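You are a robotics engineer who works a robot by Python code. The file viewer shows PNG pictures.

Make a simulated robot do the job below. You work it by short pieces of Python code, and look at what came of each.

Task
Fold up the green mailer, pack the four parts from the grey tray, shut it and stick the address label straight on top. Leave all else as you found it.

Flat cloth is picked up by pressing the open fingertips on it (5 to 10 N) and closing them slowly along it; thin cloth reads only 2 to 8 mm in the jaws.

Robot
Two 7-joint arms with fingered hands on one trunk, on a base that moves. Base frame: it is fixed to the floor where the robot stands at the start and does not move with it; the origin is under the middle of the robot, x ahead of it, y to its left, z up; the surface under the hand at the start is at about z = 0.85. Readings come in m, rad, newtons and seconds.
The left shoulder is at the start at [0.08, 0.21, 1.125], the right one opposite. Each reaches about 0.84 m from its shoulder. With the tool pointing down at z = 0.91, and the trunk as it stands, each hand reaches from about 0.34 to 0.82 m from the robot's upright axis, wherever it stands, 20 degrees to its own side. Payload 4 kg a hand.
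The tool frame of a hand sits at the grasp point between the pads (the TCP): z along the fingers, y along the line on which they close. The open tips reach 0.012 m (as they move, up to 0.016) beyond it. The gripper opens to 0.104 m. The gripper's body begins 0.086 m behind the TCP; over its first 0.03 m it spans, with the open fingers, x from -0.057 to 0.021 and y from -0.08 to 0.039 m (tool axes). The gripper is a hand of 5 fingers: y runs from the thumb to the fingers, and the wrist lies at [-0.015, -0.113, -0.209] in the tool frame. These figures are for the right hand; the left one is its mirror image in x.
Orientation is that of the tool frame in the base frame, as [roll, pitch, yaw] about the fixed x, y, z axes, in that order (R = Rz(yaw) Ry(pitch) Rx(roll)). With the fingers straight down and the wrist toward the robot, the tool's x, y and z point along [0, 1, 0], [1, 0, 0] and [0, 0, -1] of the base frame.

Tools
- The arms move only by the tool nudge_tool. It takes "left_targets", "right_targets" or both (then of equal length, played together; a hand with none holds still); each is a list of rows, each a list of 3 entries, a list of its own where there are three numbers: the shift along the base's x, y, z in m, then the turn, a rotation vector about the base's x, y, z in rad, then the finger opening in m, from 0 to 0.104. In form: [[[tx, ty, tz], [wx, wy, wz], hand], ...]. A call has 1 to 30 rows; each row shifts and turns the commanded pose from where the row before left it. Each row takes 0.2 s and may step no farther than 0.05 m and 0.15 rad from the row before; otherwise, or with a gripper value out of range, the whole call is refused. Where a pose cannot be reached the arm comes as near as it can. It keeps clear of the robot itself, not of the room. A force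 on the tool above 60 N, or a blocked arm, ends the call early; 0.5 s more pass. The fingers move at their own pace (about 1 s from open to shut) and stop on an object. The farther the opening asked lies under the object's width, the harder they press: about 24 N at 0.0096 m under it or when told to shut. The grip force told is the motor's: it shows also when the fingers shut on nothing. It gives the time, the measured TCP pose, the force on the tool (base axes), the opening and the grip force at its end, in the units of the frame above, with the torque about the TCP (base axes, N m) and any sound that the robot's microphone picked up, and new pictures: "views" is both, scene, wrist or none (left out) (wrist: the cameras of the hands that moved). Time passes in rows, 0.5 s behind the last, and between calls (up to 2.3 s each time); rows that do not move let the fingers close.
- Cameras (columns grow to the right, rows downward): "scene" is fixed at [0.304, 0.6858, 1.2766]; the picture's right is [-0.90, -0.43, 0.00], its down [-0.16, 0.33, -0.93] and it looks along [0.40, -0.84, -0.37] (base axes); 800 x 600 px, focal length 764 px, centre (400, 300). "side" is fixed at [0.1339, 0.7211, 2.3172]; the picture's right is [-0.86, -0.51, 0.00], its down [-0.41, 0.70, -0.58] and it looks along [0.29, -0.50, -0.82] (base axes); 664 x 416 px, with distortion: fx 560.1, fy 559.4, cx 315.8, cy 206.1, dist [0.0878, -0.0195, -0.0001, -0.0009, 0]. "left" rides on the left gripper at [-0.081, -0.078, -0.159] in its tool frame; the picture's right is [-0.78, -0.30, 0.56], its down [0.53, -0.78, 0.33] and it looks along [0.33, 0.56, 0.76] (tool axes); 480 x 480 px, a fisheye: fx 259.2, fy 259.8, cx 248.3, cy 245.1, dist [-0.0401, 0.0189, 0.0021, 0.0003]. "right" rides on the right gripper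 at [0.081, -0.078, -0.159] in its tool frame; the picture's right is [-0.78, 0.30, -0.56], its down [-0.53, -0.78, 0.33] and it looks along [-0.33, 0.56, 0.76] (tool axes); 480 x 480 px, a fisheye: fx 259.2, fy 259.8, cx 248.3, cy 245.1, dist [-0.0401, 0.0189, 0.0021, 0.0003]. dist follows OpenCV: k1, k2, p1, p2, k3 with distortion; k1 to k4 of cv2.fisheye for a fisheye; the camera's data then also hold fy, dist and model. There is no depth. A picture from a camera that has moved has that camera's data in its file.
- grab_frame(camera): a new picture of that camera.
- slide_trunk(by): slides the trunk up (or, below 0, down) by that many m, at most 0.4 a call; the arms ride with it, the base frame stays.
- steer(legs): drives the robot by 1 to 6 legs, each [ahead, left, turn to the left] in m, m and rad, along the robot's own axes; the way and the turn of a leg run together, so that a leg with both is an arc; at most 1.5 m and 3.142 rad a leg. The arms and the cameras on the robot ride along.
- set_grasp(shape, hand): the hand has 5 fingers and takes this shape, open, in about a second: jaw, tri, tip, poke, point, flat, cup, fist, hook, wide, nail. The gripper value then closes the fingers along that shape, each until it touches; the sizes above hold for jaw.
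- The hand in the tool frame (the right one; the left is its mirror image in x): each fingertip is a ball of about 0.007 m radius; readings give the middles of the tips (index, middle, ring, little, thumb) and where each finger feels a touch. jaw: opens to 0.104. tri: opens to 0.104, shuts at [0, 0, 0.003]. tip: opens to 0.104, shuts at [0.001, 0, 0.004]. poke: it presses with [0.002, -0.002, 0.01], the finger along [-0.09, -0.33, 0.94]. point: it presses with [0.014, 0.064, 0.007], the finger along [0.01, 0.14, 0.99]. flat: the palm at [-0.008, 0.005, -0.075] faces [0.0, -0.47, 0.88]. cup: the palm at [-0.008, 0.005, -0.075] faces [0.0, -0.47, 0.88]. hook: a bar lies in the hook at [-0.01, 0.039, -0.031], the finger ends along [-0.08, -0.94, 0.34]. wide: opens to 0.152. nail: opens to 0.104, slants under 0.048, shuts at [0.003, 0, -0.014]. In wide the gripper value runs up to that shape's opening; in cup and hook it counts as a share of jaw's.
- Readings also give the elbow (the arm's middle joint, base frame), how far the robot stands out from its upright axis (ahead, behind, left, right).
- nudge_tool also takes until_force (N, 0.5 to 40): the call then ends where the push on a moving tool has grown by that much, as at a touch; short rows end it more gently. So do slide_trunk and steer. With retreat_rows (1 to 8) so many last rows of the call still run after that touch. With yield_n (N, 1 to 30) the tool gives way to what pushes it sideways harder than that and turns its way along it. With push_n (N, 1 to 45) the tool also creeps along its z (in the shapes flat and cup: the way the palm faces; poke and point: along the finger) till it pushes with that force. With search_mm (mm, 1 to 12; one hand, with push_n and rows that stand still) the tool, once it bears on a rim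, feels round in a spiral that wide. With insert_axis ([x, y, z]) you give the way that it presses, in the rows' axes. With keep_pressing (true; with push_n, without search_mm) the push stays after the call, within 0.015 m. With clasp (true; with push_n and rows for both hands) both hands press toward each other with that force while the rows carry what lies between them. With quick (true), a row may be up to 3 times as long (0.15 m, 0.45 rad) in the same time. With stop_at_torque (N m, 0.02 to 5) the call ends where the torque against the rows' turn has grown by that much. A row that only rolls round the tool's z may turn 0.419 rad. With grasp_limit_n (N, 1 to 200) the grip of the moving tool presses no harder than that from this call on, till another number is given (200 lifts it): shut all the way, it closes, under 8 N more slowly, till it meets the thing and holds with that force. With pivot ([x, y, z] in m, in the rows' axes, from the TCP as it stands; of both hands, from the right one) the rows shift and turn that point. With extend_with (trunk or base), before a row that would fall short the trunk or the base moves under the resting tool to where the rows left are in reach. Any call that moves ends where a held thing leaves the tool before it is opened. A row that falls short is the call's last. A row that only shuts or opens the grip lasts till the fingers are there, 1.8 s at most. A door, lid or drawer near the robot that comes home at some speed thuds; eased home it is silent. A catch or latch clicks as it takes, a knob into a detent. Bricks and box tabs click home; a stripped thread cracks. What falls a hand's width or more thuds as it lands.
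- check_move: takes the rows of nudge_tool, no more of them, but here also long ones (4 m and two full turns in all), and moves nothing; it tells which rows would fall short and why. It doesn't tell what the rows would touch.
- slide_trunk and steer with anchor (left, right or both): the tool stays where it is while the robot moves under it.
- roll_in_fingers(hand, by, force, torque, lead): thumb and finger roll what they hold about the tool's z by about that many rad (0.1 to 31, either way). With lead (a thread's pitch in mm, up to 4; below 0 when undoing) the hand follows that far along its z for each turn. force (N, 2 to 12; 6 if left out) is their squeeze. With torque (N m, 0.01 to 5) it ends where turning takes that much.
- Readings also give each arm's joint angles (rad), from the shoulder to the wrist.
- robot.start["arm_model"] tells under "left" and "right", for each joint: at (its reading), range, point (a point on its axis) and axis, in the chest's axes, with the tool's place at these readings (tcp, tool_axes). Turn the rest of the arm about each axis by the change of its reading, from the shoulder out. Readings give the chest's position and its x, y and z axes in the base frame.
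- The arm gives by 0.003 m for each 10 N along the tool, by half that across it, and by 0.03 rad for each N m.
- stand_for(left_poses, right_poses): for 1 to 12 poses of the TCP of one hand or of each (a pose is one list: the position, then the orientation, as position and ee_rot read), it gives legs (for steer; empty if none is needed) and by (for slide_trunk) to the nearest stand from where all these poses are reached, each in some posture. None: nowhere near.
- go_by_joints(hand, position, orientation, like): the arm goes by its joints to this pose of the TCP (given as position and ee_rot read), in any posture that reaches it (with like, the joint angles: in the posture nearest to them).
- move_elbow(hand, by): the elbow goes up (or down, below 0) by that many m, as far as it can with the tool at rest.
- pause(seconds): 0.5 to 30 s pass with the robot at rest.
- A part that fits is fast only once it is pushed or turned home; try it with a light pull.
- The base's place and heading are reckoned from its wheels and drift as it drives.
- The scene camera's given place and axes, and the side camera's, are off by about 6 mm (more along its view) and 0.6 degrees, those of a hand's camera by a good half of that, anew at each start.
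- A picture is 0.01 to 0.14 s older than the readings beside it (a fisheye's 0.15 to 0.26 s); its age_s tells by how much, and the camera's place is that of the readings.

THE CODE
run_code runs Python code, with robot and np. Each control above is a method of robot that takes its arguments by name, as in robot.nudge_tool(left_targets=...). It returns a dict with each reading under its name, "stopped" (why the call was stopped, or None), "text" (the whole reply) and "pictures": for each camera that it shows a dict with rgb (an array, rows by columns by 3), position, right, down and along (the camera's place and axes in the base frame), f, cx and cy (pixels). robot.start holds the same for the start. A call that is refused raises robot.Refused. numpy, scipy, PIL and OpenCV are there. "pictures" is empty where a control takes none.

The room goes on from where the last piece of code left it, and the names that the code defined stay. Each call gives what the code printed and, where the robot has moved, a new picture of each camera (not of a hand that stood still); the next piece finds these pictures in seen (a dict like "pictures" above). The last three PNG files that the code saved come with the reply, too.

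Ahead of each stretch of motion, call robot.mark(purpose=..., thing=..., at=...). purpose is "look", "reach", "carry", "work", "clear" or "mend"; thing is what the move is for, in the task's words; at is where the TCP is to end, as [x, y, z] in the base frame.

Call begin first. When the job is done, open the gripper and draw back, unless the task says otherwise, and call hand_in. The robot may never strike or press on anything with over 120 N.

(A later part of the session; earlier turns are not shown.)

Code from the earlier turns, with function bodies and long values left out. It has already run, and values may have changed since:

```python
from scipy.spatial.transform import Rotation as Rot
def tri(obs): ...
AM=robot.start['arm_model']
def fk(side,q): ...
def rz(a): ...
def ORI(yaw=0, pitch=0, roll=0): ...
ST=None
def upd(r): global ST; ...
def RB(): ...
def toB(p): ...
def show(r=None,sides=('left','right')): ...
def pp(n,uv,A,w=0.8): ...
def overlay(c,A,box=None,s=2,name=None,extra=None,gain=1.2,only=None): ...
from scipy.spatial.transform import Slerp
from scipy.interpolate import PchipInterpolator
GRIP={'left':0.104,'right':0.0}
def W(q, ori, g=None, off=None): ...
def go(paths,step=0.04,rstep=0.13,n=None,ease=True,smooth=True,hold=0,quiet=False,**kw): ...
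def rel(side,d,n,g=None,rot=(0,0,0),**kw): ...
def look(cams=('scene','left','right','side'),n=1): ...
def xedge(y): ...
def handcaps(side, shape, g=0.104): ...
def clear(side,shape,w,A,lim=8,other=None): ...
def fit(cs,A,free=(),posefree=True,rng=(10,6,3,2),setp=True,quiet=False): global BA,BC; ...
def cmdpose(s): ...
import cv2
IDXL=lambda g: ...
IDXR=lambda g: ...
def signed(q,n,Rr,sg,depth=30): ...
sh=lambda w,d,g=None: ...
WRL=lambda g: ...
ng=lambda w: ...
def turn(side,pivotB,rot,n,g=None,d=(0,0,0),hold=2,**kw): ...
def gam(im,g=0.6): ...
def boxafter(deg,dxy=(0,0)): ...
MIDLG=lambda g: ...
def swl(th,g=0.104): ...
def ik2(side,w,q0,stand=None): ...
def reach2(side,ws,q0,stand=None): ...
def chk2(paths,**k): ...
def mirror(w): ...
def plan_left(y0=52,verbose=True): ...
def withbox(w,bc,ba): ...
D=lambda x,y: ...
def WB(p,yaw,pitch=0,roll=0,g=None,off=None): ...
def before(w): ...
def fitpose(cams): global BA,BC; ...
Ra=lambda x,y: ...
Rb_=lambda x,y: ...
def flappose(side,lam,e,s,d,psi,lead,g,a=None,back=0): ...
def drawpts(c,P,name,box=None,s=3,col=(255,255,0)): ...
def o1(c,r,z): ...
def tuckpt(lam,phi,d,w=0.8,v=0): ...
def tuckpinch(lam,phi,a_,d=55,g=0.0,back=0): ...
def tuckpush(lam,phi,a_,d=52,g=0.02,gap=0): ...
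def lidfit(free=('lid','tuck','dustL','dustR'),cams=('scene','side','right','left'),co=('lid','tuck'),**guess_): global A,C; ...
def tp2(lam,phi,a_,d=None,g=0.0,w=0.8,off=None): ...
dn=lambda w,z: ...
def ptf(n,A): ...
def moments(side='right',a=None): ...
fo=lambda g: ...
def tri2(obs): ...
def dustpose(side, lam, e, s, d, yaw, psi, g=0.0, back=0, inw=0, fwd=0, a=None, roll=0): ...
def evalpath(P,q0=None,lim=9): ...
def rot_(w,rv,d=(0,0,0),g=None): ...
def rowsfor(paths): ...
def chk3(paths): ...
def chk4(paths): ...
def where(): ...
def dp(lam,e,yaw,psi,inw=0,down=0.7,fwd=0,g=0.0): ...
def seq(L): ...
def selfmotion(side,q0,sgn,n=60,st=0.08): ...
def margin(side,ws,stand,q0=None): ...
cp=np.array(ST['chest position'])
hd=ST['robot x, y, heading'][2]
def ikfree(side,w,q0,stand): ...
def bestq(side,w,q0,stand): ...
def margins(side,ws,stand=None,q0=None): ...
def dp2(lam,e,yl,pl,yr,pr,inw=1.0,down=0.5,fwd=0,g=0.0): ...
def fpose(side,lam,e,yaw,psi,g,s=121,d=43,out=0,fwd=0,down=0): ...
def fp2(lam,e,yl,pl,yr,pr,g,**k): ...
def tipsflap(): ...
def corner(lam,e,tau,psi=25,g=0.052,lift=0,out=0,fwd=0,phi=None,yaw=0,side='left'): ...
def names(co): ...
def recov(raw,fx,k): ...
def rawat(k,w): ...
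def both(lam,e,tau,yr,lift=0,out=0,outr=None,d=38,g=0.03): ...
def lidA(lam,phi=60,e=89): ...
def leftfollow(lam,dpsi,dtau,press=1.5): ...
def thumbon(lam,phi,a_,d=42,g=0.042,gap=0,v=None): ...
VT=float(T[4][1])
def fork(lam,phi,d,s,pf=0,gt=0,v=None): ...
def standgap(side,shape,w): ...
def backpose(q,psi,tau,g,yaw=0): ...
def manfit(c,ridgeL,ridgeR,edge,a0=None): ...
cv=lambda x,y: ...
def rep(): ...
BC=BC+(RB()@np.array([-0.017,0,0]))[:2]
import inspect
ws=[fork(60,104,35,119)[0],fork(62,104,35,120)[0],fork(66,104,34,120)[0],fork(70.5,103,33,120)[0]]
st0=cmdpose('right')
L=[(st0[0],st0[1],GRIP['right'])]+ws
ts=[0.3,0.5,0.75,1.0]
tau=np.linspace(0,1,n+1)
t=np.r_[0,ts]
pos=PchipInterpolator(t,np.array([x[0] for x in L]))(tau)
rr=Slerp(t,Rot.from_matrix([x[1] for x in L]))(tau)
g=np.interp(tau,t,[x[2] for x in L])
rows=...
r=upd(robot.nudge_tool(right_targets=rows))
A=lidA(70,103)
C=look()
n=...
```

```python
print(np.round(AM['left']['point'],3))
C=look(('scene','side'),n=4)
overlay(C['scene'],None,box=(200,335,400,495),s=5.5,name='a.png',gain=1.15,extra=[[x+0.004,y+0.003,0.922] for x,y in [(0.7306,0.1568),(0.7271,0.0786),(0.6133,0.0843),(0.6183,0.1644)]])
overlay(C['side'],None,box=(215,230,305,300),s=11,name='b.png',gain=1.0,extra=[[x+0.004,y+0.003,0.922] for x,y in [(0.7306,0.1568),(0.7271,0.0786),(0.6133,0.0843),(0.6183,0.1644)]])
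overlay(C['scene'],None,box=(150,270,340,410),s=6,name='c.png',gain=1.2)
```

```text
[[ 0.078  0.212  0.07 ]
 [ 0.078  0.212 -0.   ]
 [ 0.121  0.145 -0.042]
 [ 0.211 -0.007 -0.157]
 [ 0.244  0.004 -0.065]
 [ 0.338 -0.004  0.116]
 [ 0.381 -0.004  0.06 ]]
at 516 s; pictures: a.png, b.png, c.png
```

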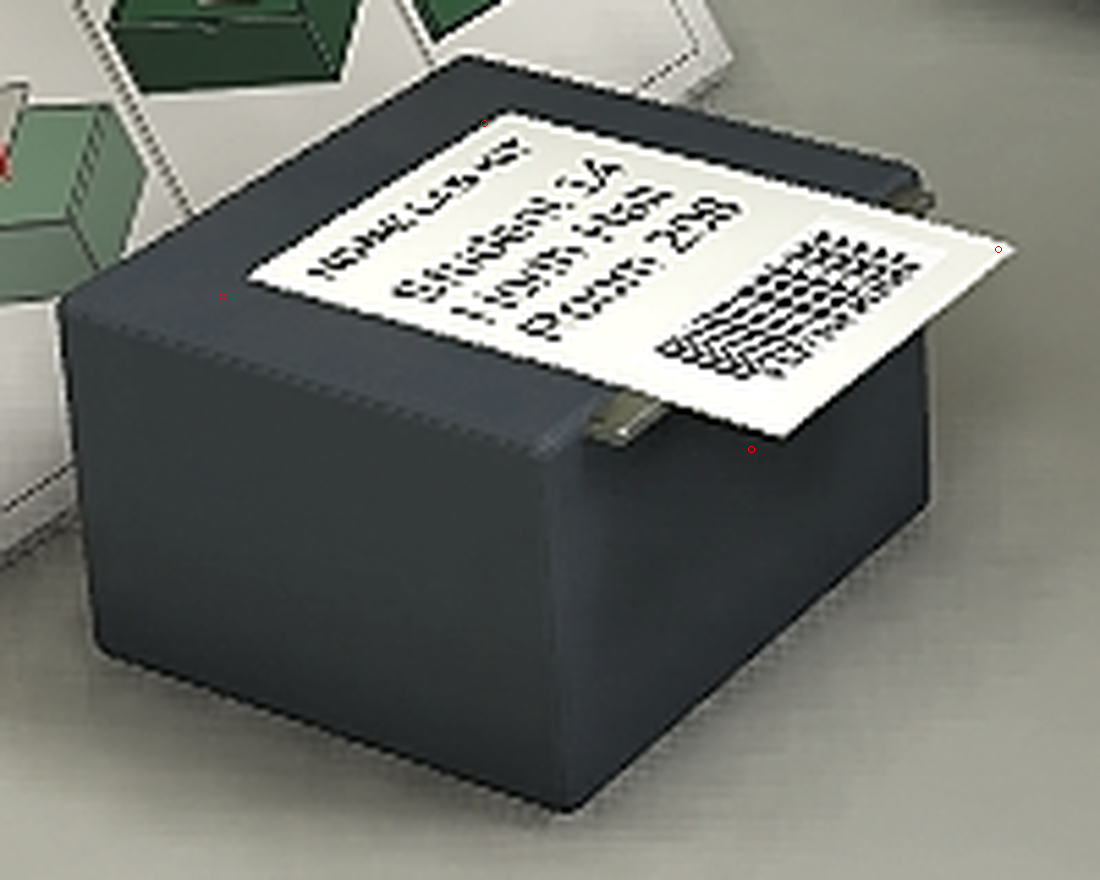

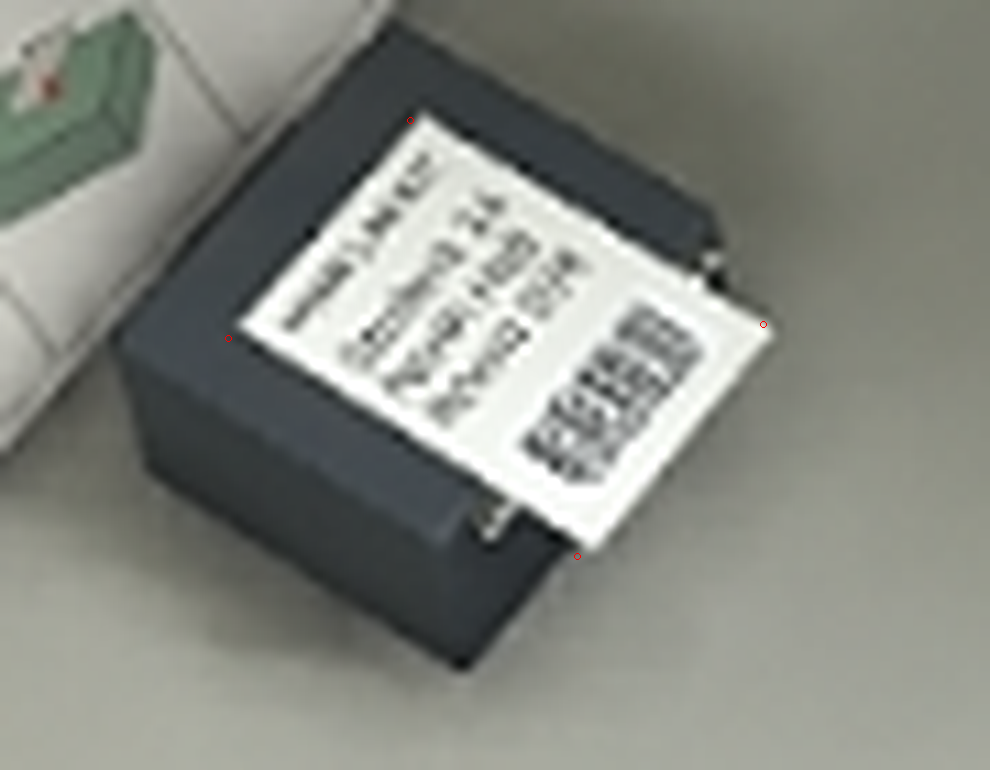

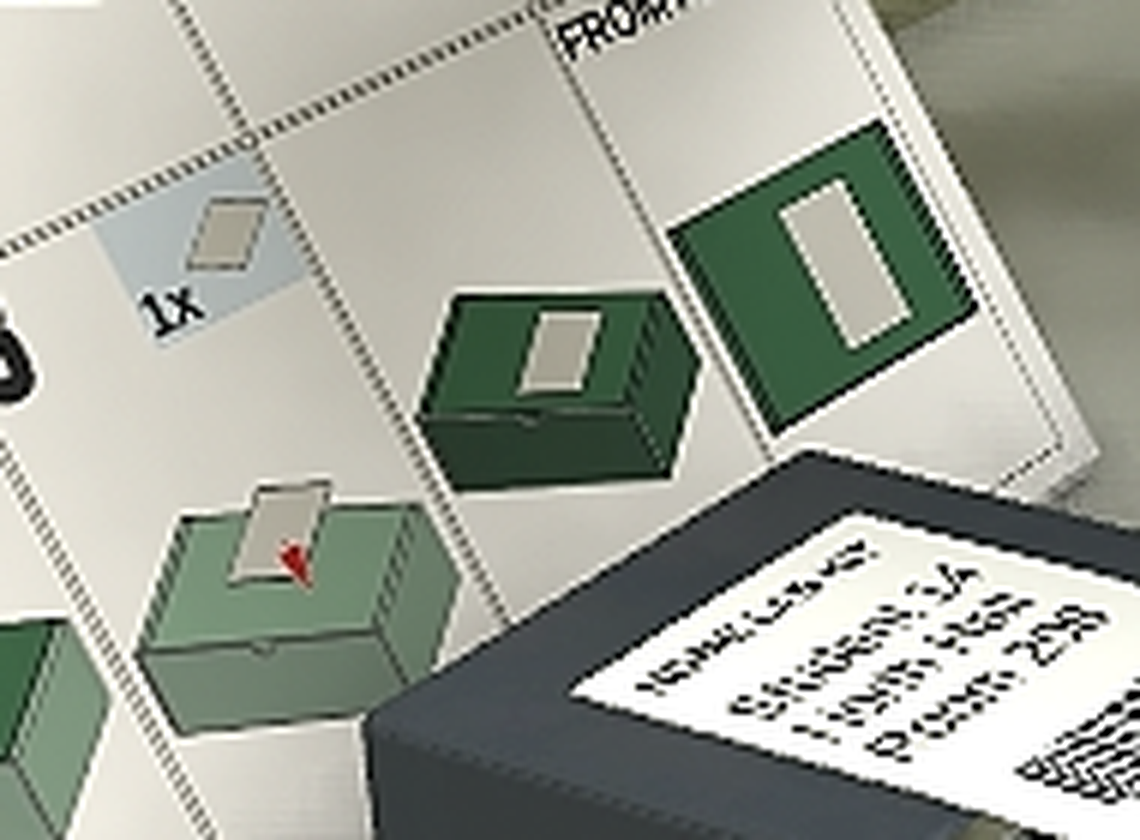

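```python
pa=np.array([(247,275),(509,111),(1018,247),(783,438)])/5.5+[200,335]-0.5
pb=np.array([(237,326),(422,113),(779,330),(594,552)])/11+[215,230]-0.5
LAB2=[]
for a_,b_ in zip(pa,pb):
    X,res=tri([(C['scene'],*a_),(C['side'],*b_)]); LAB2.append(X); print(np.round(X,4),res)
LAB2=np.array(LAB2); print([round(np.linalg.norm(LAB2[i]-LAB2[(i+1)%4])*1e3,1) for i in range(4)])
for nm,a_,b_ in [('plateL',(620,437),(490,537)),('plateR',(933,197),(715,260)),('bodyNL',(545,445),(442,540)),('bodyNLb',(570,812),(462,672))]:
    X,res=tri([(C['scene'],*(np.array(a_)/5.5+[200,335]-0.5)),(C['side'],*(np.array(b_)/11+[215,230]-0.5))]); print(nm,np.round(X,4),res)
Hm=cv2.getPerspectiveTransform(np.float32([(667,231),(881,119),(979,312),(777,436)]),np.float32([(80,123),(80,-123),(-80,-123),(-80,123)]))
print(np.round(cv2.perspectiveTransform(np.float32([[(779,210),(843,179),(911,317),(852,351)]]),Hm),1))
Cr=look(('right',),n=6)['right']
overlay(Cr,None,box=(0,60,120,180),s=8,name='a.png',gain=1.2)
Cl=look(('left',),n=2)['left']
overlay(Cl,None,s=2,name='b.png',gain=1.2)
```

```text
[0.7326 0.1565 0.9251] [array([-1. , -0.1]), array([0.4, 0. ])]
[0.728  0.0789 0.9242] [array([-0.8, -0.1]), array([0.3, 0. ])]
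[0.6128 0.0874 0.9235] [array([ 0.4, -0. ]), array([-0.1,  0. ])]
[0.6181 0.165  0.924 ] [array([-0.5, -0.1]), array([0.2, 0. ])]
[np.float64(77.8), np.float64(115.6), np.float64(77.7), np.float64(114.8)]
plateL [0.6437 0.1742 0.9229] [array([-0.3, -0.1]), array([0.1, 0. ])]
plateR [0.6365 0.0781 0.9244] [array([-1.1, -0.2]), array([0.4, 0.1])]
bodyNL [0.654  0.1808 0.9224] [array([-0.2, -0.1]), array([0.1, 0. ])]
bodyNLb [0.6536 0.1826 0.8516] [array([-0.8, -0.1]), array([0.3, 0. ])]
[[[ 56.8  16.5]
  [ 54.7 -57.1]
  [-56.8 -54.2]
  [-55.9  17.2]]]
at 516 s; pictures: a.png, b.png
```

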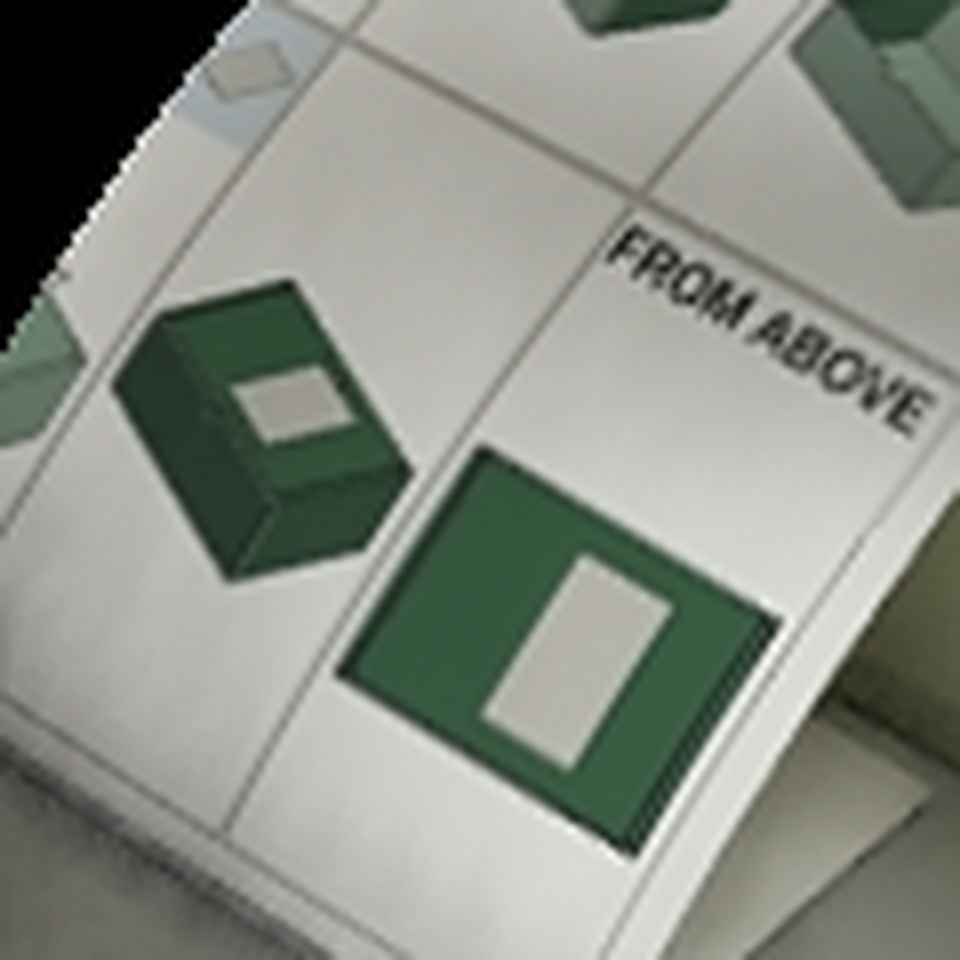

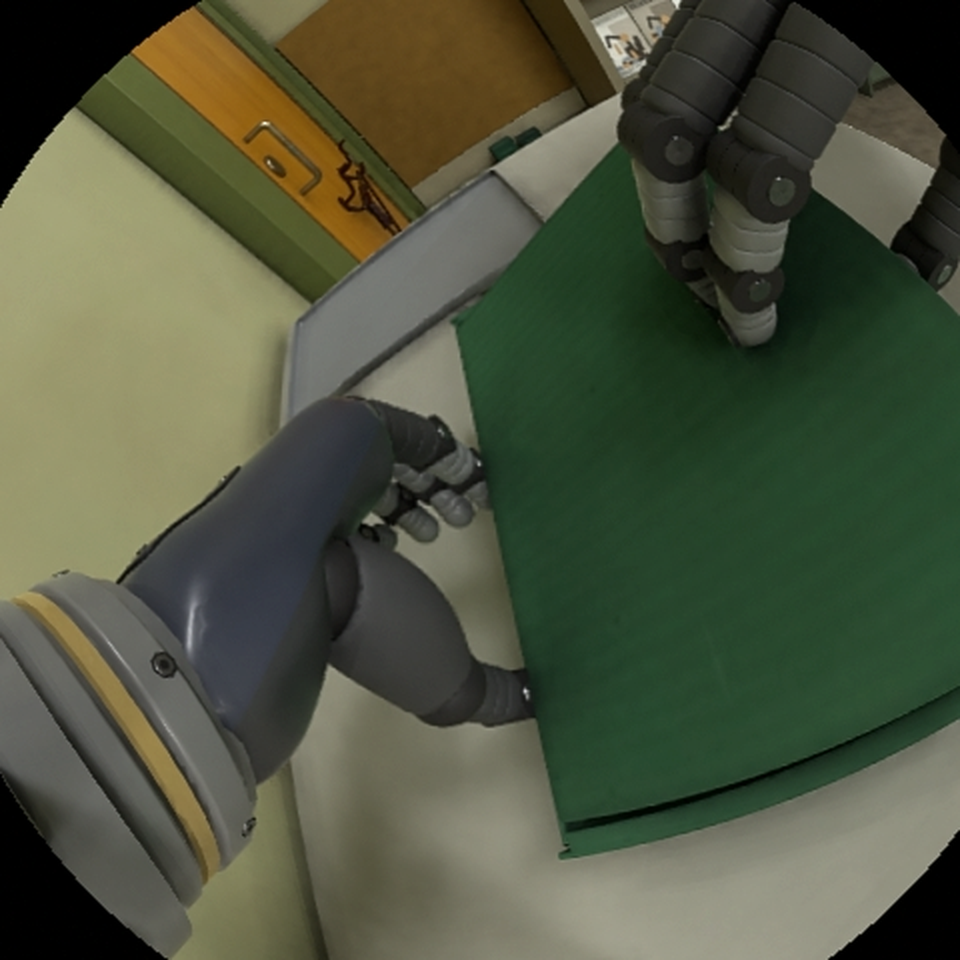

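```python
LYAW=-4.0; LN=np.array([0.6155,0.1262,0.924])   # middle of the label's near edge
def LW(du,dv,dz,th,g,yaw=0,roll=0):
    Rl=rz(LYAW); return (LN+Rl@np.array([du,dv,dz])*1e-3, Rl@ORI(yaw,90-th,roll), g)
stand=np.r_[cp,hd]
Pn,Rr,Nn=handcaps('left','jaw',0.002)
import collections
for nme in dict.fromkeys(Nn):
    ix=[i for i,x in enumerate(Nn) if x==nme]; print(nme,np.round(Pn[ix[0]]),np.round(Pn[ix[-1]]),np.round(Rr[ix[0]],1))
rng_=np.random.default_rng(0); rgL=np.array(AM['left']['range'])
def sols(side,w,stand,n=40):
    out=[]; rg=np.array(AM[side]['range'])
    for i in range(n):
        q,e,el=ik2(side,w,rng_.uniform(rg[:,0],rg[:,1]),stand)
        if e<1e-3:
            m=float(np.min(np.minimum(q-rg[:,0],rg[:,1]-q)))
            if not any(np.abs(q-o[0]).max()<0.4 for o in out): out.append((q,m,el))
    for q,m,el in sorted(out,key=lambda t:-t[1])[:6]: print('  ',np.round(q,2),round(m,2),np.round(el,2))
    return out
wp=LW(10,0,0,25,0.03); print('pinch',clear('left','jaw',wp,A,40)); s1=sols('left',wp,stand)
wq=W((-45,-18,105),(0,60,0),0.002); print('place',clear('left','jaw',wq,lidA(90,90),40)); s2=sols('left',wq,stand)
```

```text
idx0 [ -4.  22. -74.] [ -4.  32. -31.] 9.0
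idx1 [ -4.  32. -31.] [-6.  8.  4.] 7.5
palm [ -4.  22. -77.] [  32.  -42. -112.] 14.0
mid0 [ 13.  26. -76.] [ 13.  34. -31.] 9.0
mid1 [ 13.  34. -31.] [11.  8.  4.] 7.5
ring0 [ 29.  25. -77.] [ 29.  34. -34.] 9.0
ring1 [ 29.  34. -34.] [27.  9.  0.] 7.5
lit0 [ 45.  20. -80.] [ 45.  31. -43.] 9.0
lit1 [ 45.  31. -43.] [ 42.  11. -12.] 7.5
th0 [ -5. -33. -80.] [ -3. -27. -47.] 14.0
th1 [ -3. -27. -47.] [ -0. -21. -18.] 10.5
th2 [ -0. -21. -18.] [-0. -9.  3.] 8.0
flange [  15.  -68. -149.] [  15. -113. -209.] 43.0
cam [ -81.  -78. -162.] [ -70.  -82. -175.] 22.0
pinch table:flange 19;
   [-0.72 -0.36  1.5   1.05 -0.66  1.19  0.89] 0.79 [ 0.22 -0.05  1.04]
   [-0.76 -0.2   1.81  1.05  2.18 -1.3  -2.14] 0.68 [ 0.25 -0.08  1.03]
   [-0.82 -0.57  1.21  1.05 -0.19  1.1   0.68] 0.58 [0.19 0.01 1.07]
   [ 0.95  0.09  0.45  1.05  1.8  -1.49 -2.05] 0.52 [ 0.32 -0.11  1.02]
   [ 0.64  0.11  0.83  1.05 -1.41  1.53  1.1 ] 0.48 [ 0.33 -0.12  1.02]
   [ 0.52  0.13  0.99  1.05  1.69 -1.55 -2.04] 0.46 [ 0.34 -0.12  1.02]
place tuck:th1 9; lid:th1 9; lid:th2 11; tuck:th2 11; front:th1 12; front:th2 15; front:th0 18; tuck:th0 23; lid:th0 23; lid:mid1 26; lid:idx1 26; lid:ring1 29; lid:lit1 36;
   [-1.05 -0.41  0.08  1.6   1.17  0.99 -1.01] 0.74 [0.24 0.01 1.05]
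   [-1.06 -0.41  0.08  1.6  -1.96 -0.99  2.13] 0.74 [0.25 0.01 1.05]
   [-0.49 -0.43 -0.21  1.6   0.85  0.8  -0.86] 0.72 [ 0.19 -0.03  1.06]
   [ 0.24 -0.57 -0.5   1.6   0.1   0.62 -0.35] 0.59 [ 0.13 -0.13  1.08]
   [ 0.66 -0.72 -0.56  1.6  -0.56  0.69  0.11] 0.43 [ 0.13 -0.22  1.11]
   [ 1.18 -0.94 -0.48  1.6   1.91 -1.03 -2.67] 0.21 [ 0.18 -0.33  1.16]
at 516 s; pictures: none, as the robot has not moved
```

```python
l1=backpose((112,40,85),84,4,.07,7); l2=backpose((92,105,135),74,2,.07,3)
def cand(q3,o3,q4,o4):
    return [l1,l2,W(q3,o3,0.06),W(q4,o4,0.05),LW(-45,0,45,32,0.04),LW(-20,0,6,25,0.03),LW(10,0,0,25,0.03)]
print(np.round(toB(LW(-45,0,45,32,0.04)[0])*1e3))
for q3,o3,q4,o4 in [((20,190,170),(-55,25,0),(-70,300,165),(-15,48,0)),((40,160,170),(-45,35,0),(-20,260,170),(-10,58,0)),((40,160,190),(-30,45,0),(0,250,190),(0,70,0)),((20,190,170),(-70,40,0),(-60,300,165),(-40,58,0))]:
    ws=cand(q3,o3,q4,o4); print(chk4({'left':ws})); print(margins('left',ws)); print([standgap('left','jaw',w)[:2] for w in ws])
```

```text
[-167.  389.  119.]
['left hand would fall short: row 5, 6, 7 (row 5: joint 1, 3 at its end (1 is at the shoulder); short by 0.097 m and 0.297 rad; another posture of the arm reaches the last pose; with extend_with the robot looks for a place from which the rows are in reach)']
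([0.67, 0.71, 0.58, 0.08, -0.13, -0.06, 0.0], [1.9, 1.0, -2.5, 1.0, 1.0, 1.3, 0.2])
[(66, 'flange'), (61, 'flange'), (99, 'lit1'), (177, 'ring1'), (236, 'mid1'), (198, 'mid1'), (169, 'mid1')]
['left hand would fall short: row 5, 6, 7 (row 5: joint 1, 3 at its end (1 is at the shoulder); short by 0.122 m and 0.157 rad; another posture of the arm reaches the last pose; with extend_with the robot looks for a place from which the rows are in reach)']
([0.67, 0.71, 0.54, 0.14, -0.13, -0.06, 0.01], [1.9, 1.0, -2.6, 1.0, 1.0, 1.3, 0.2])
[(66, 'flange'), (61, 'flange'), (96, 'lit1'), (147, 'mid1'), (236, 'mid1'), (198, 'mid1'), (169, 'mid1')]
['left hand would fall short: row 5, 6, 7 (row 5: joint 1, 3 at its end (1 is at the shoulder); short by 0.145 m and 0.14 rad; another posture of the arm reaches the last pose; with extend_with the robot looks for a place from which the rows are in reach)']
([0.67, 0.71, 0.42, 0.14, -0.14, -0.07, 0.01], [1.9, 1.0, -2.6, 1.0, 1.0, 1.3, 0.2])
[(66, 'flange'), (61, 'flange'), (110, 'ring1'), (137, 'th2'), (236, 'mid1'), (198, 'mid1'), (169, 'mid1')]
['every row is in reach']
([0.67, 0.71, 0.7, 0.28, -0.13, -0.06, 0.0], [1.9, 1.0, -2.5, 1.0, 1.0, 1.3, 0.2])
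[(66, 'flange'), (61, 'flange'), (107, 'lit1'), (169, 'ring1'), (236, 'mid1'), (198, 'mid1'), (169, 'mid1')]
at 516 s; pictures: scene, side
```

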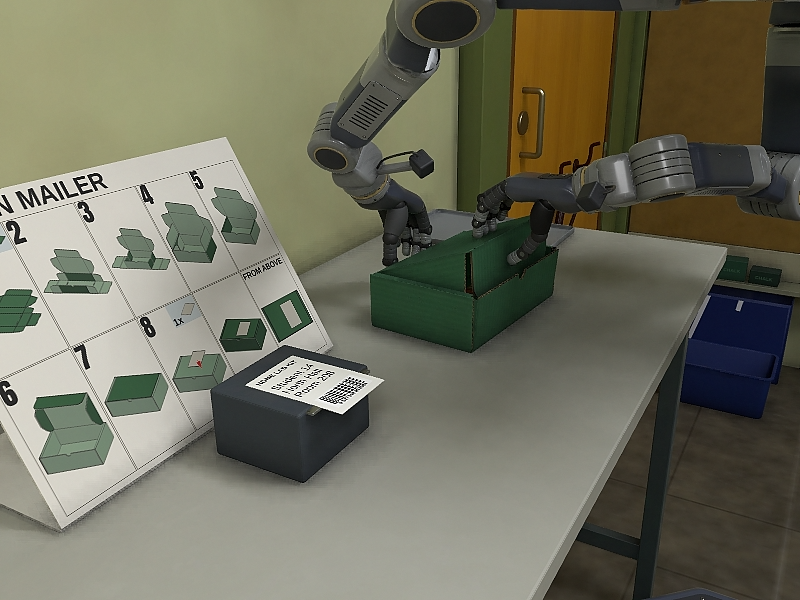

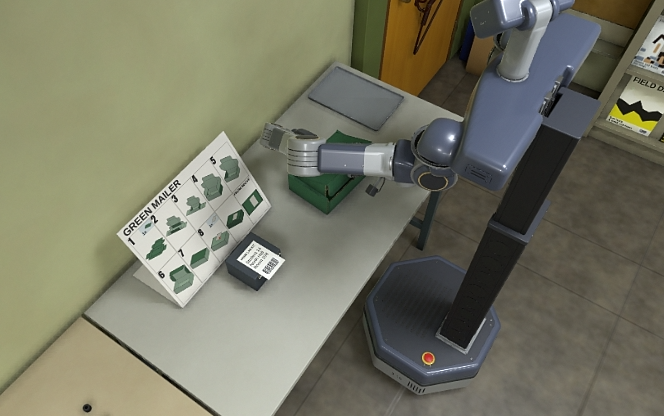

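```python
def fing(lam,s,a_,g,pf=0,v=None):
    a=lidA(lam,170-lam if lam>70 else 100); fi=pp('lid',[(154+s,VT if v is None else v)],a,-7.3+pf)[0]
    return W(fi,(0,90-a_,0),g,np.array([0,g/2+0.0072,0.0036])),a
RW=[fing(71,121,66,.056),fing(75,125,75,.064),fing(82,132,80,.07),fing(91,133,80,.07)]
for w,a in RW: print(np.round(toB(w[0])*1e3),clear('right','jaw',w,a,16))
print(chk4({'right':[w for w,a in RW]}),margins('right',[w for w,a in RW]))
carry=[LW(0,0,30,27,0.0),W((-75,200,135),(3,62,0),0.0),W((-50,-18,125),(0,60,0),0.0),W((-45,-18,105),(0,60,0),0.0)]
for q3,o3,q4,o4 in [((20,190,170),(-70,40,0),(-60,300,165),(-40,58,0)),((20,190,170),(-70,45,0),(-50,300,165),(-45,62,0)),((20,190,170),(-70,35,0),(-60,300,165),(-35,55,0)),((20,190,170),(-75,50,0),(-50,300,165),(-50,68,0))]:
    ws=cand(q3,o3,q4,o4); print(chk4({'left':ws+carry}))
# joint-space alternative
qq=np.array(ST['left_joint angles'])
for w in [l1,l2,W((30,170,180),(-70,30,0),.06)]: qq,m=bestq('left',w,qq,stand)
print(np.round(qq,2))
wl=LW(-45,0,55,35,0.04); s3=sols('left',wl,stand,60)
Rc=rz(np.degrees(hd))
for q1,m,el in sorted(s3,key=lambda t:np.abs(t[0]-qq).max())[:4]:
    print(np.round(q1,2),[np.round(cp+Rc@fk('left',qq+(q1-qq)*t)[0],2).tolist() for t in np.linspace(0,1,7)])
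```

```text
[-65.  11. 112.] lid:mid1 -1; lid:idx1 -0; lid:ring1 3; front:th2 14; lid:lit1 14;
[-77.  11. 109.] lid:mid1 -1; lid:idx1 -0; lid:ring1 3;
[-91.  11.  98.] lid:mid1 -1; lid:idx1 -0; lid:ring1 3; tuck:mid1 15; tuck:idx1 15;
[-95.  11.  78.] lid:mid1 -1; lid:idx1 0; lid:ring1 3; tuck:mid1 14; tuck:idx1 14;
['every row is in reach'] ([0.58, 0.52, 0.49, 0.52], [-1.3, 0.2, 0.2, 1.6, -0.8, -1.5, 1.2])
['every row is in reach']
['every row is in reach']
['left hand would fall short: row 5, 6, 7, 8, 9, 10, 11 (row 5: joint 1, 3 at its end (1 is at the shoulder); short by 0.068 m and 0.332 rad; another posture of the arm reaches the last pose; with extend_with the robot looks for a place from which the rows are i']
['every row is in reach']
[ 1.15  1.3  -1.82  1.18 -0.47  1.14  1.39]
   [-0.21 -0.38  1.32  1.47 -1.08  1.17  1.35] 0.77 [ 0.19 -0.1   1.04]
   [-0.07 -0.2   1.38  1.47  1.83 -1.34 -1.72] 0.67 [ 0.24 -0.12  1.03]
   [-0.4  -0.65  1.16  1.47 -0.66  0.95  1.14] 0.5 [ 0.13 -0.04  1.09]
   [ 0.53 -0.03  0.99  1.47  1.63 -1.51 -1.69] 0.5 [ 0.3  -0.14  1.02]
   [ 0.91 -0.02  0.62  1.47 -1.52  1.52  1.45] 0.48 [ 0.3  -0.14  1.02]
   [ 0.98 -0.02  0.55  1.47  1.62 -1.53 -1.69] 0.48 [ 0.3  -0.14  1.02]
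[ 0.91 -0.02  0.62  1.47 -1.52  1.52  1.45] [[0.73, -0.12, 1.03], [0.76, -0.17, 1.11], [0.77, -0.15, 1.18], [0.78, -0.09, 1.2], [0.76, -0.0, 1.17], [0.69, 0.08, 1.09], [0.57, 0.13, 0.98]]
[-0.4  -0.65  1.16  1.47 -0.66  0.95  1.14] [[0.73, -0.12, 1.03], [0.76, -0.27, 1.16], [0.77, -0.3, 1.24], [0.78, -0.25, 1.22], [0.75, -0.17, 1.1], [0.67, -0.04, 0.99], [0.57, 0.13, 0.98]]
[ 0.98 -0.02  0.55  1.47  1.62 -1.53 -1.69] [[0.73, -0.12, 1.03], [0.88, -0.11, 1.19], [0.93, 0.05, 1.25], [0.89, 0.18, 1.16], [0.8, 0.2, 1.04], [0.7, 0.17, 0.98], [0.57, 0.13, 0.98]]
[ 0.53 -0.03  0.99  1.47  1.63 -1.51 -1.69] [[0.73, -0.12, 1.03], [0.88, -0.14, 1.22], [0.94, 0.01, 1.29], [0.92, 0.13, 1.19], [0.83, 0.16, 1.06], [0.72, 0.14, 0.98], [0.57, 0.13, 0.98]]
at 516 s; pictures: scene, side
```

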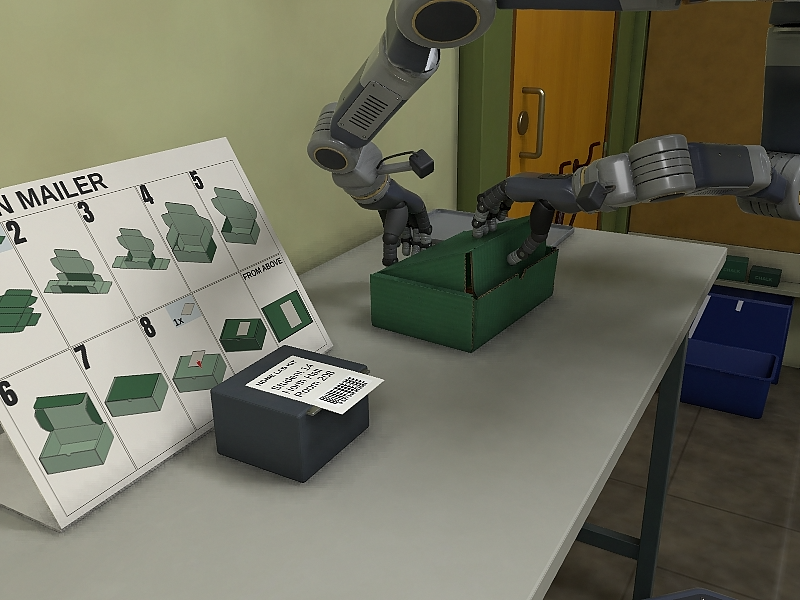

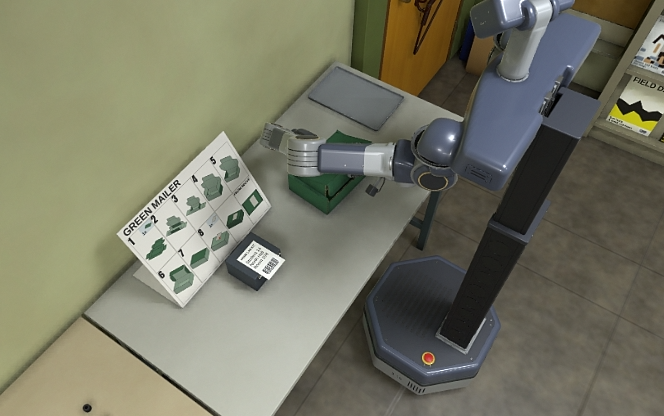

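```python
robot.mark(purpose='work',thing='mailer lid',at=[float(x) for x in RW[-1][0][0]])
r=go({'right':[w for w,a in RW[:3]]},n=7)
if r['stopped'] is None:
    r=rel('right',(-4,0,-24),6,until_force=6)
A=lidA(89,90)
C=look()
overlay(C['scene'],A,box=(330,140,630,380),s=3.5,name='a.png'); overlay(C['right'],None,s=2,name='b.png'); overlay(C['left'],None,s=2,name='c.png')
```

```text
t 517.5 stopped None chest z 1.3217
right jaw tcpB [-90.3  11.3 100.2] F [ 2.8 -0.6  2.6] gap 0.0709 grip 0.1 idx [-48.3  17.1 103.8] thumb [-131.8   11.7   90.4] q [-1.42  0.24  0.3   1.65 -0.83 -1.53  1.09]
  > right_touch: [[0.0062, 0.0405, 0.01], [-0.0116, 0.0449, 0.0123], -, -, -]
t 519.1 stopped None chest z 1.3236
right jaw tcpB [-95.7   9.9  77.6] F [-0.2 -1.3  6.2] gap 0.0692 grip 0.1 idx [-53.6  15.7  81.5] thumb [-137.1   10.4   67.5] q [-1.43  0.21  0.29  1.6  -0.84 -1.49  1.17]
  > right_touch: [-, [-0.0079, 0.0412, 0.0113], -, -, -]
touch [None, [-0.0079, 0.0412, 0.0113], None, None, None]
touch in box mm [array([-53.2,   1.7,  74. ])]
at 519 s; pictures: scene, right, side, a.png, b.png, c.png
```

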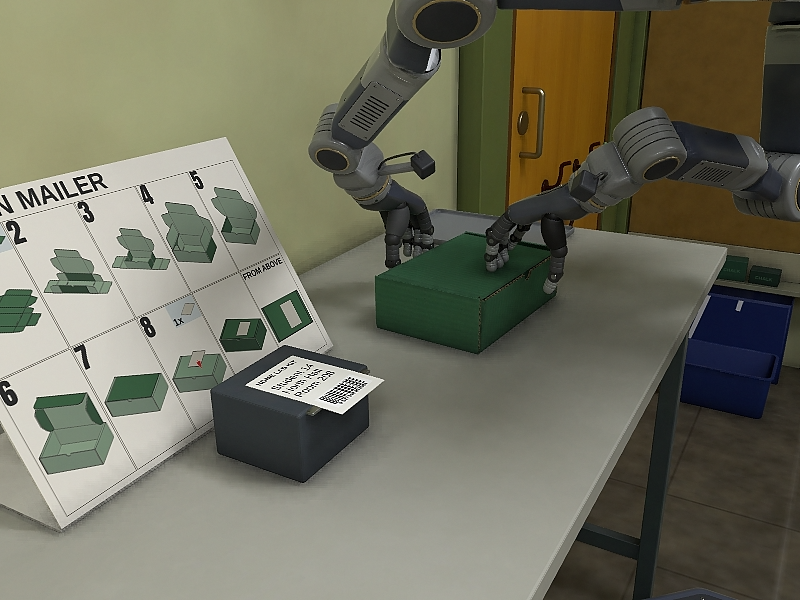

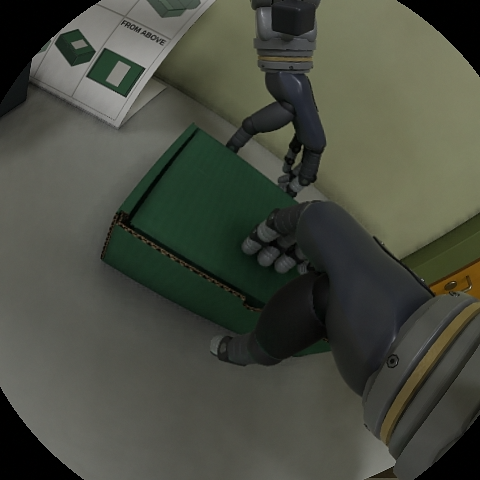

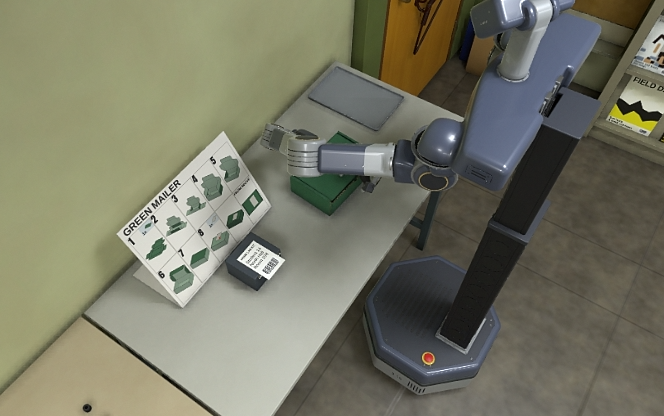

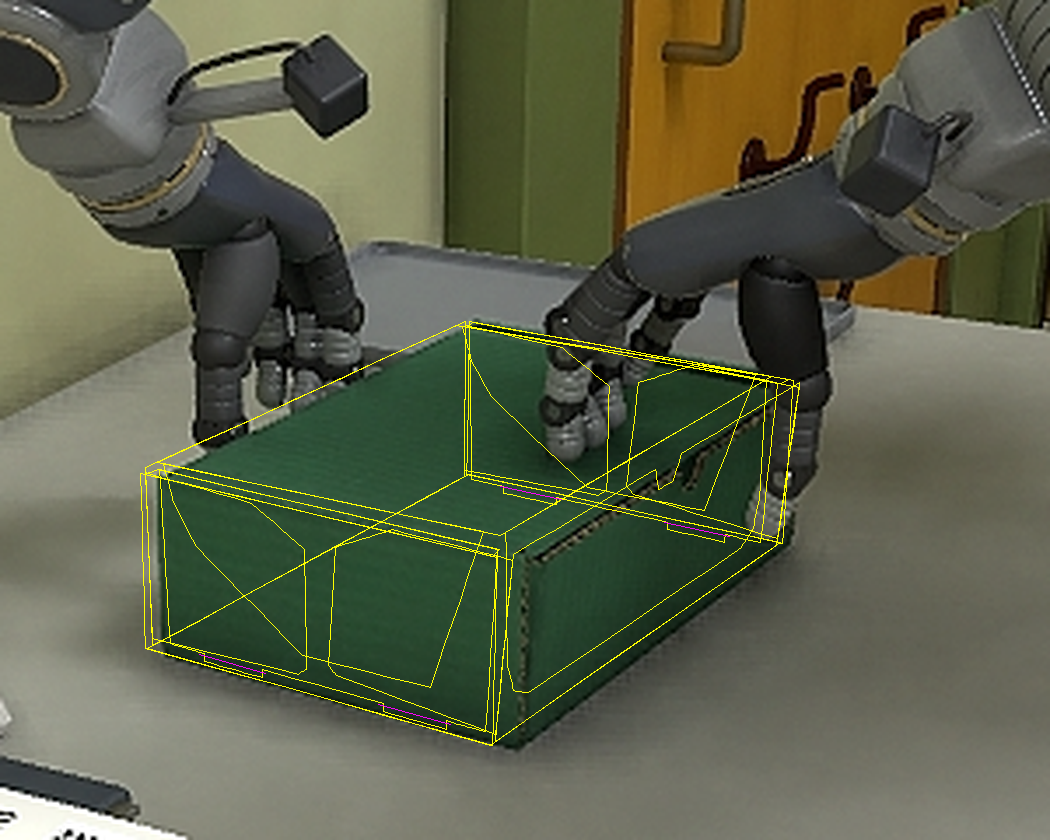

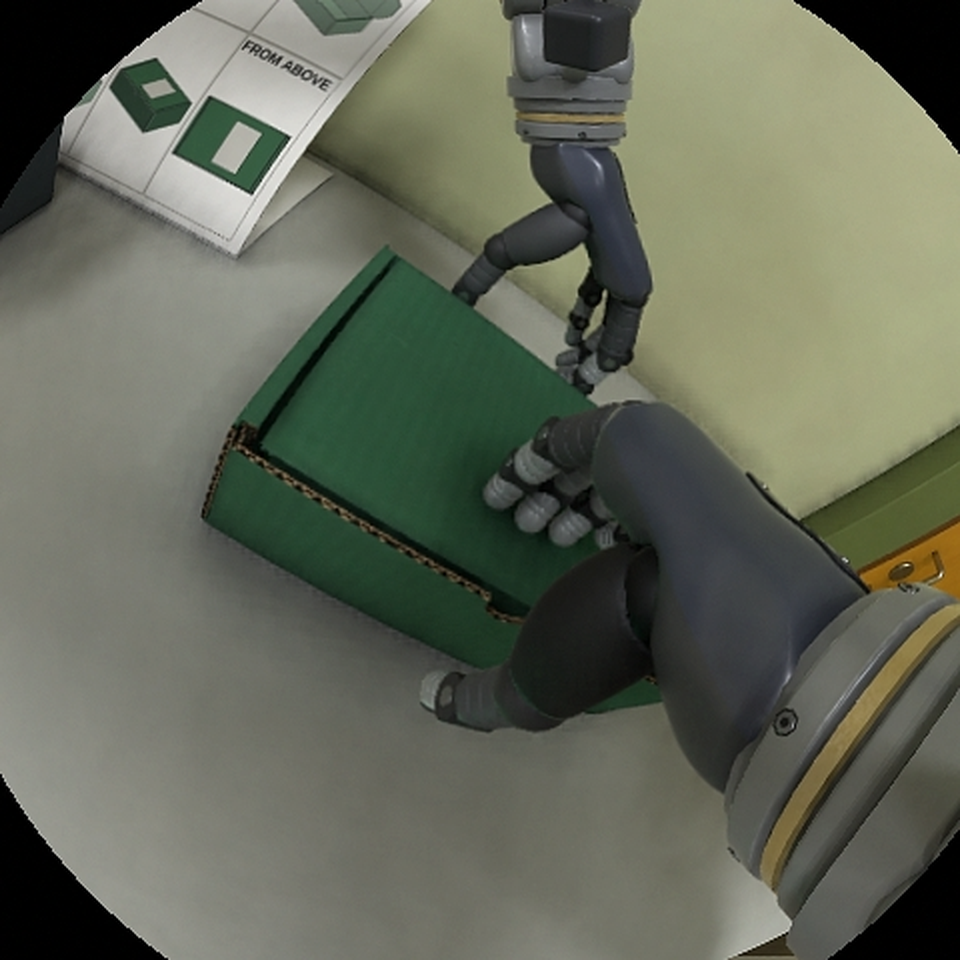

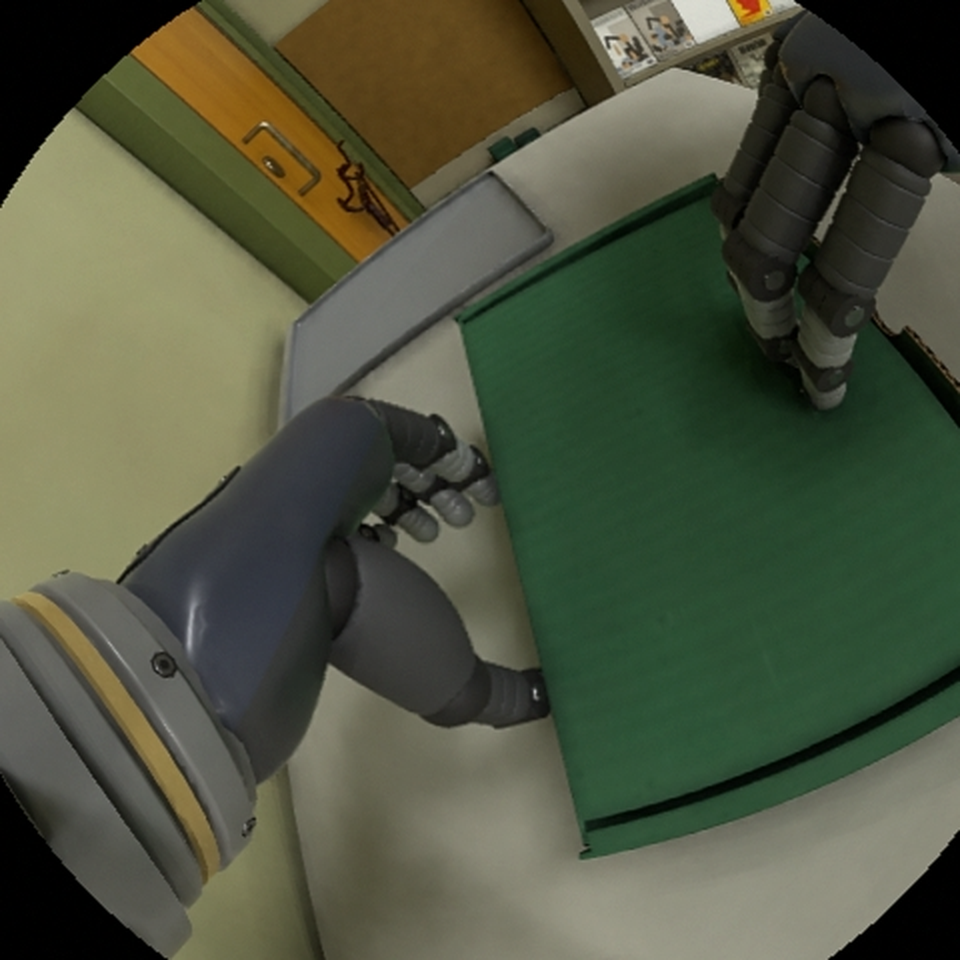

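```python
A=lidA(91,88); A['back']=90; A['lid']=91
BC=BC+(RB()@np.array([-0.008,0,0]))[:2]
A=fit([C['scene'],C['right'],C['side']],A,free=('front',),rng=(6,3,2))
overlay(C['scene'],A,box=(330,170,630,380),s=3.5,name='a.png',only=('front','back','lid','sideL','sideR')); overlay(C['right'],A,box=(80,100,380,380),s=3.2,name='b.png',only=('front','back','lid','sideL','sideR'))
show()
for yw in (90,75,60):
    ws=[W((-80,5,110),(8,10,0),.066),W((-10,-35,135),(yw*0.55,5,0),.05),W((55,-35,135),(yw,0,0),.04),W((47,-18,88),(yw,0,0),.04),W((-42,-18,86),(yw,0,0),.04),W((-60,-60,160),(yw-20,10,0),.07)]
    print(yw,chk4({'right':ws}),margins('right',ws))
```

```text
fit n 542 med 0.46 centre [ 0.6598 -0.2818] yaw -8.46 {'front': 78.8}
t 519.1 stopped None chest z 1.3236
left jaw tcpB [88.4 19.6 63.6] F [ 0.6  0.4 -0.4] gap 0.0693 grip 0.0 idx [ 86.5 -22.6  62.7] thumb [84.8 61.5 57.6] q [ 0.38  1.42 -2.24  0.9  -0.33  0.88  1.49]
right jaw tcpB [-87.9  13.1  77.6] F [-0.2 -1.3  6.2] gap 0.0692 grip 0.1 idx [-45.7  17.8  81.5] thumb [-129.3   14.7   67.5] q [-1.43  0.21  0.29  1.6  -0.84 -1.49  1.17]
  > right_touch: [-, [-0.0079, 0.0412, 0.0113], -, -, -]
90 ['every row is in reach'] ([0.58, 0.74, 0.99, 1.06, 1.01, 0.59], [0.9, 0.8, -1.6, 2.0, 0.9, -1.0, -0.1])
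75 ['every row is in reach'] ([0.58, 0.67, 0.77, 1.1, 0.93, 0.5], [0.9, 0.8, -1.7, 2.1, 0.5, -1.0, 0.3])
60 ['every row is in reach'] ([0.58, 0.69, 0.72, 1.09, 0.85, 0.45], [0.8, 0.6, -1.7, 2.1, 0.2, -1.2, 0.6])
at 519 s; pictures: scene, side, a.png, b.png
```

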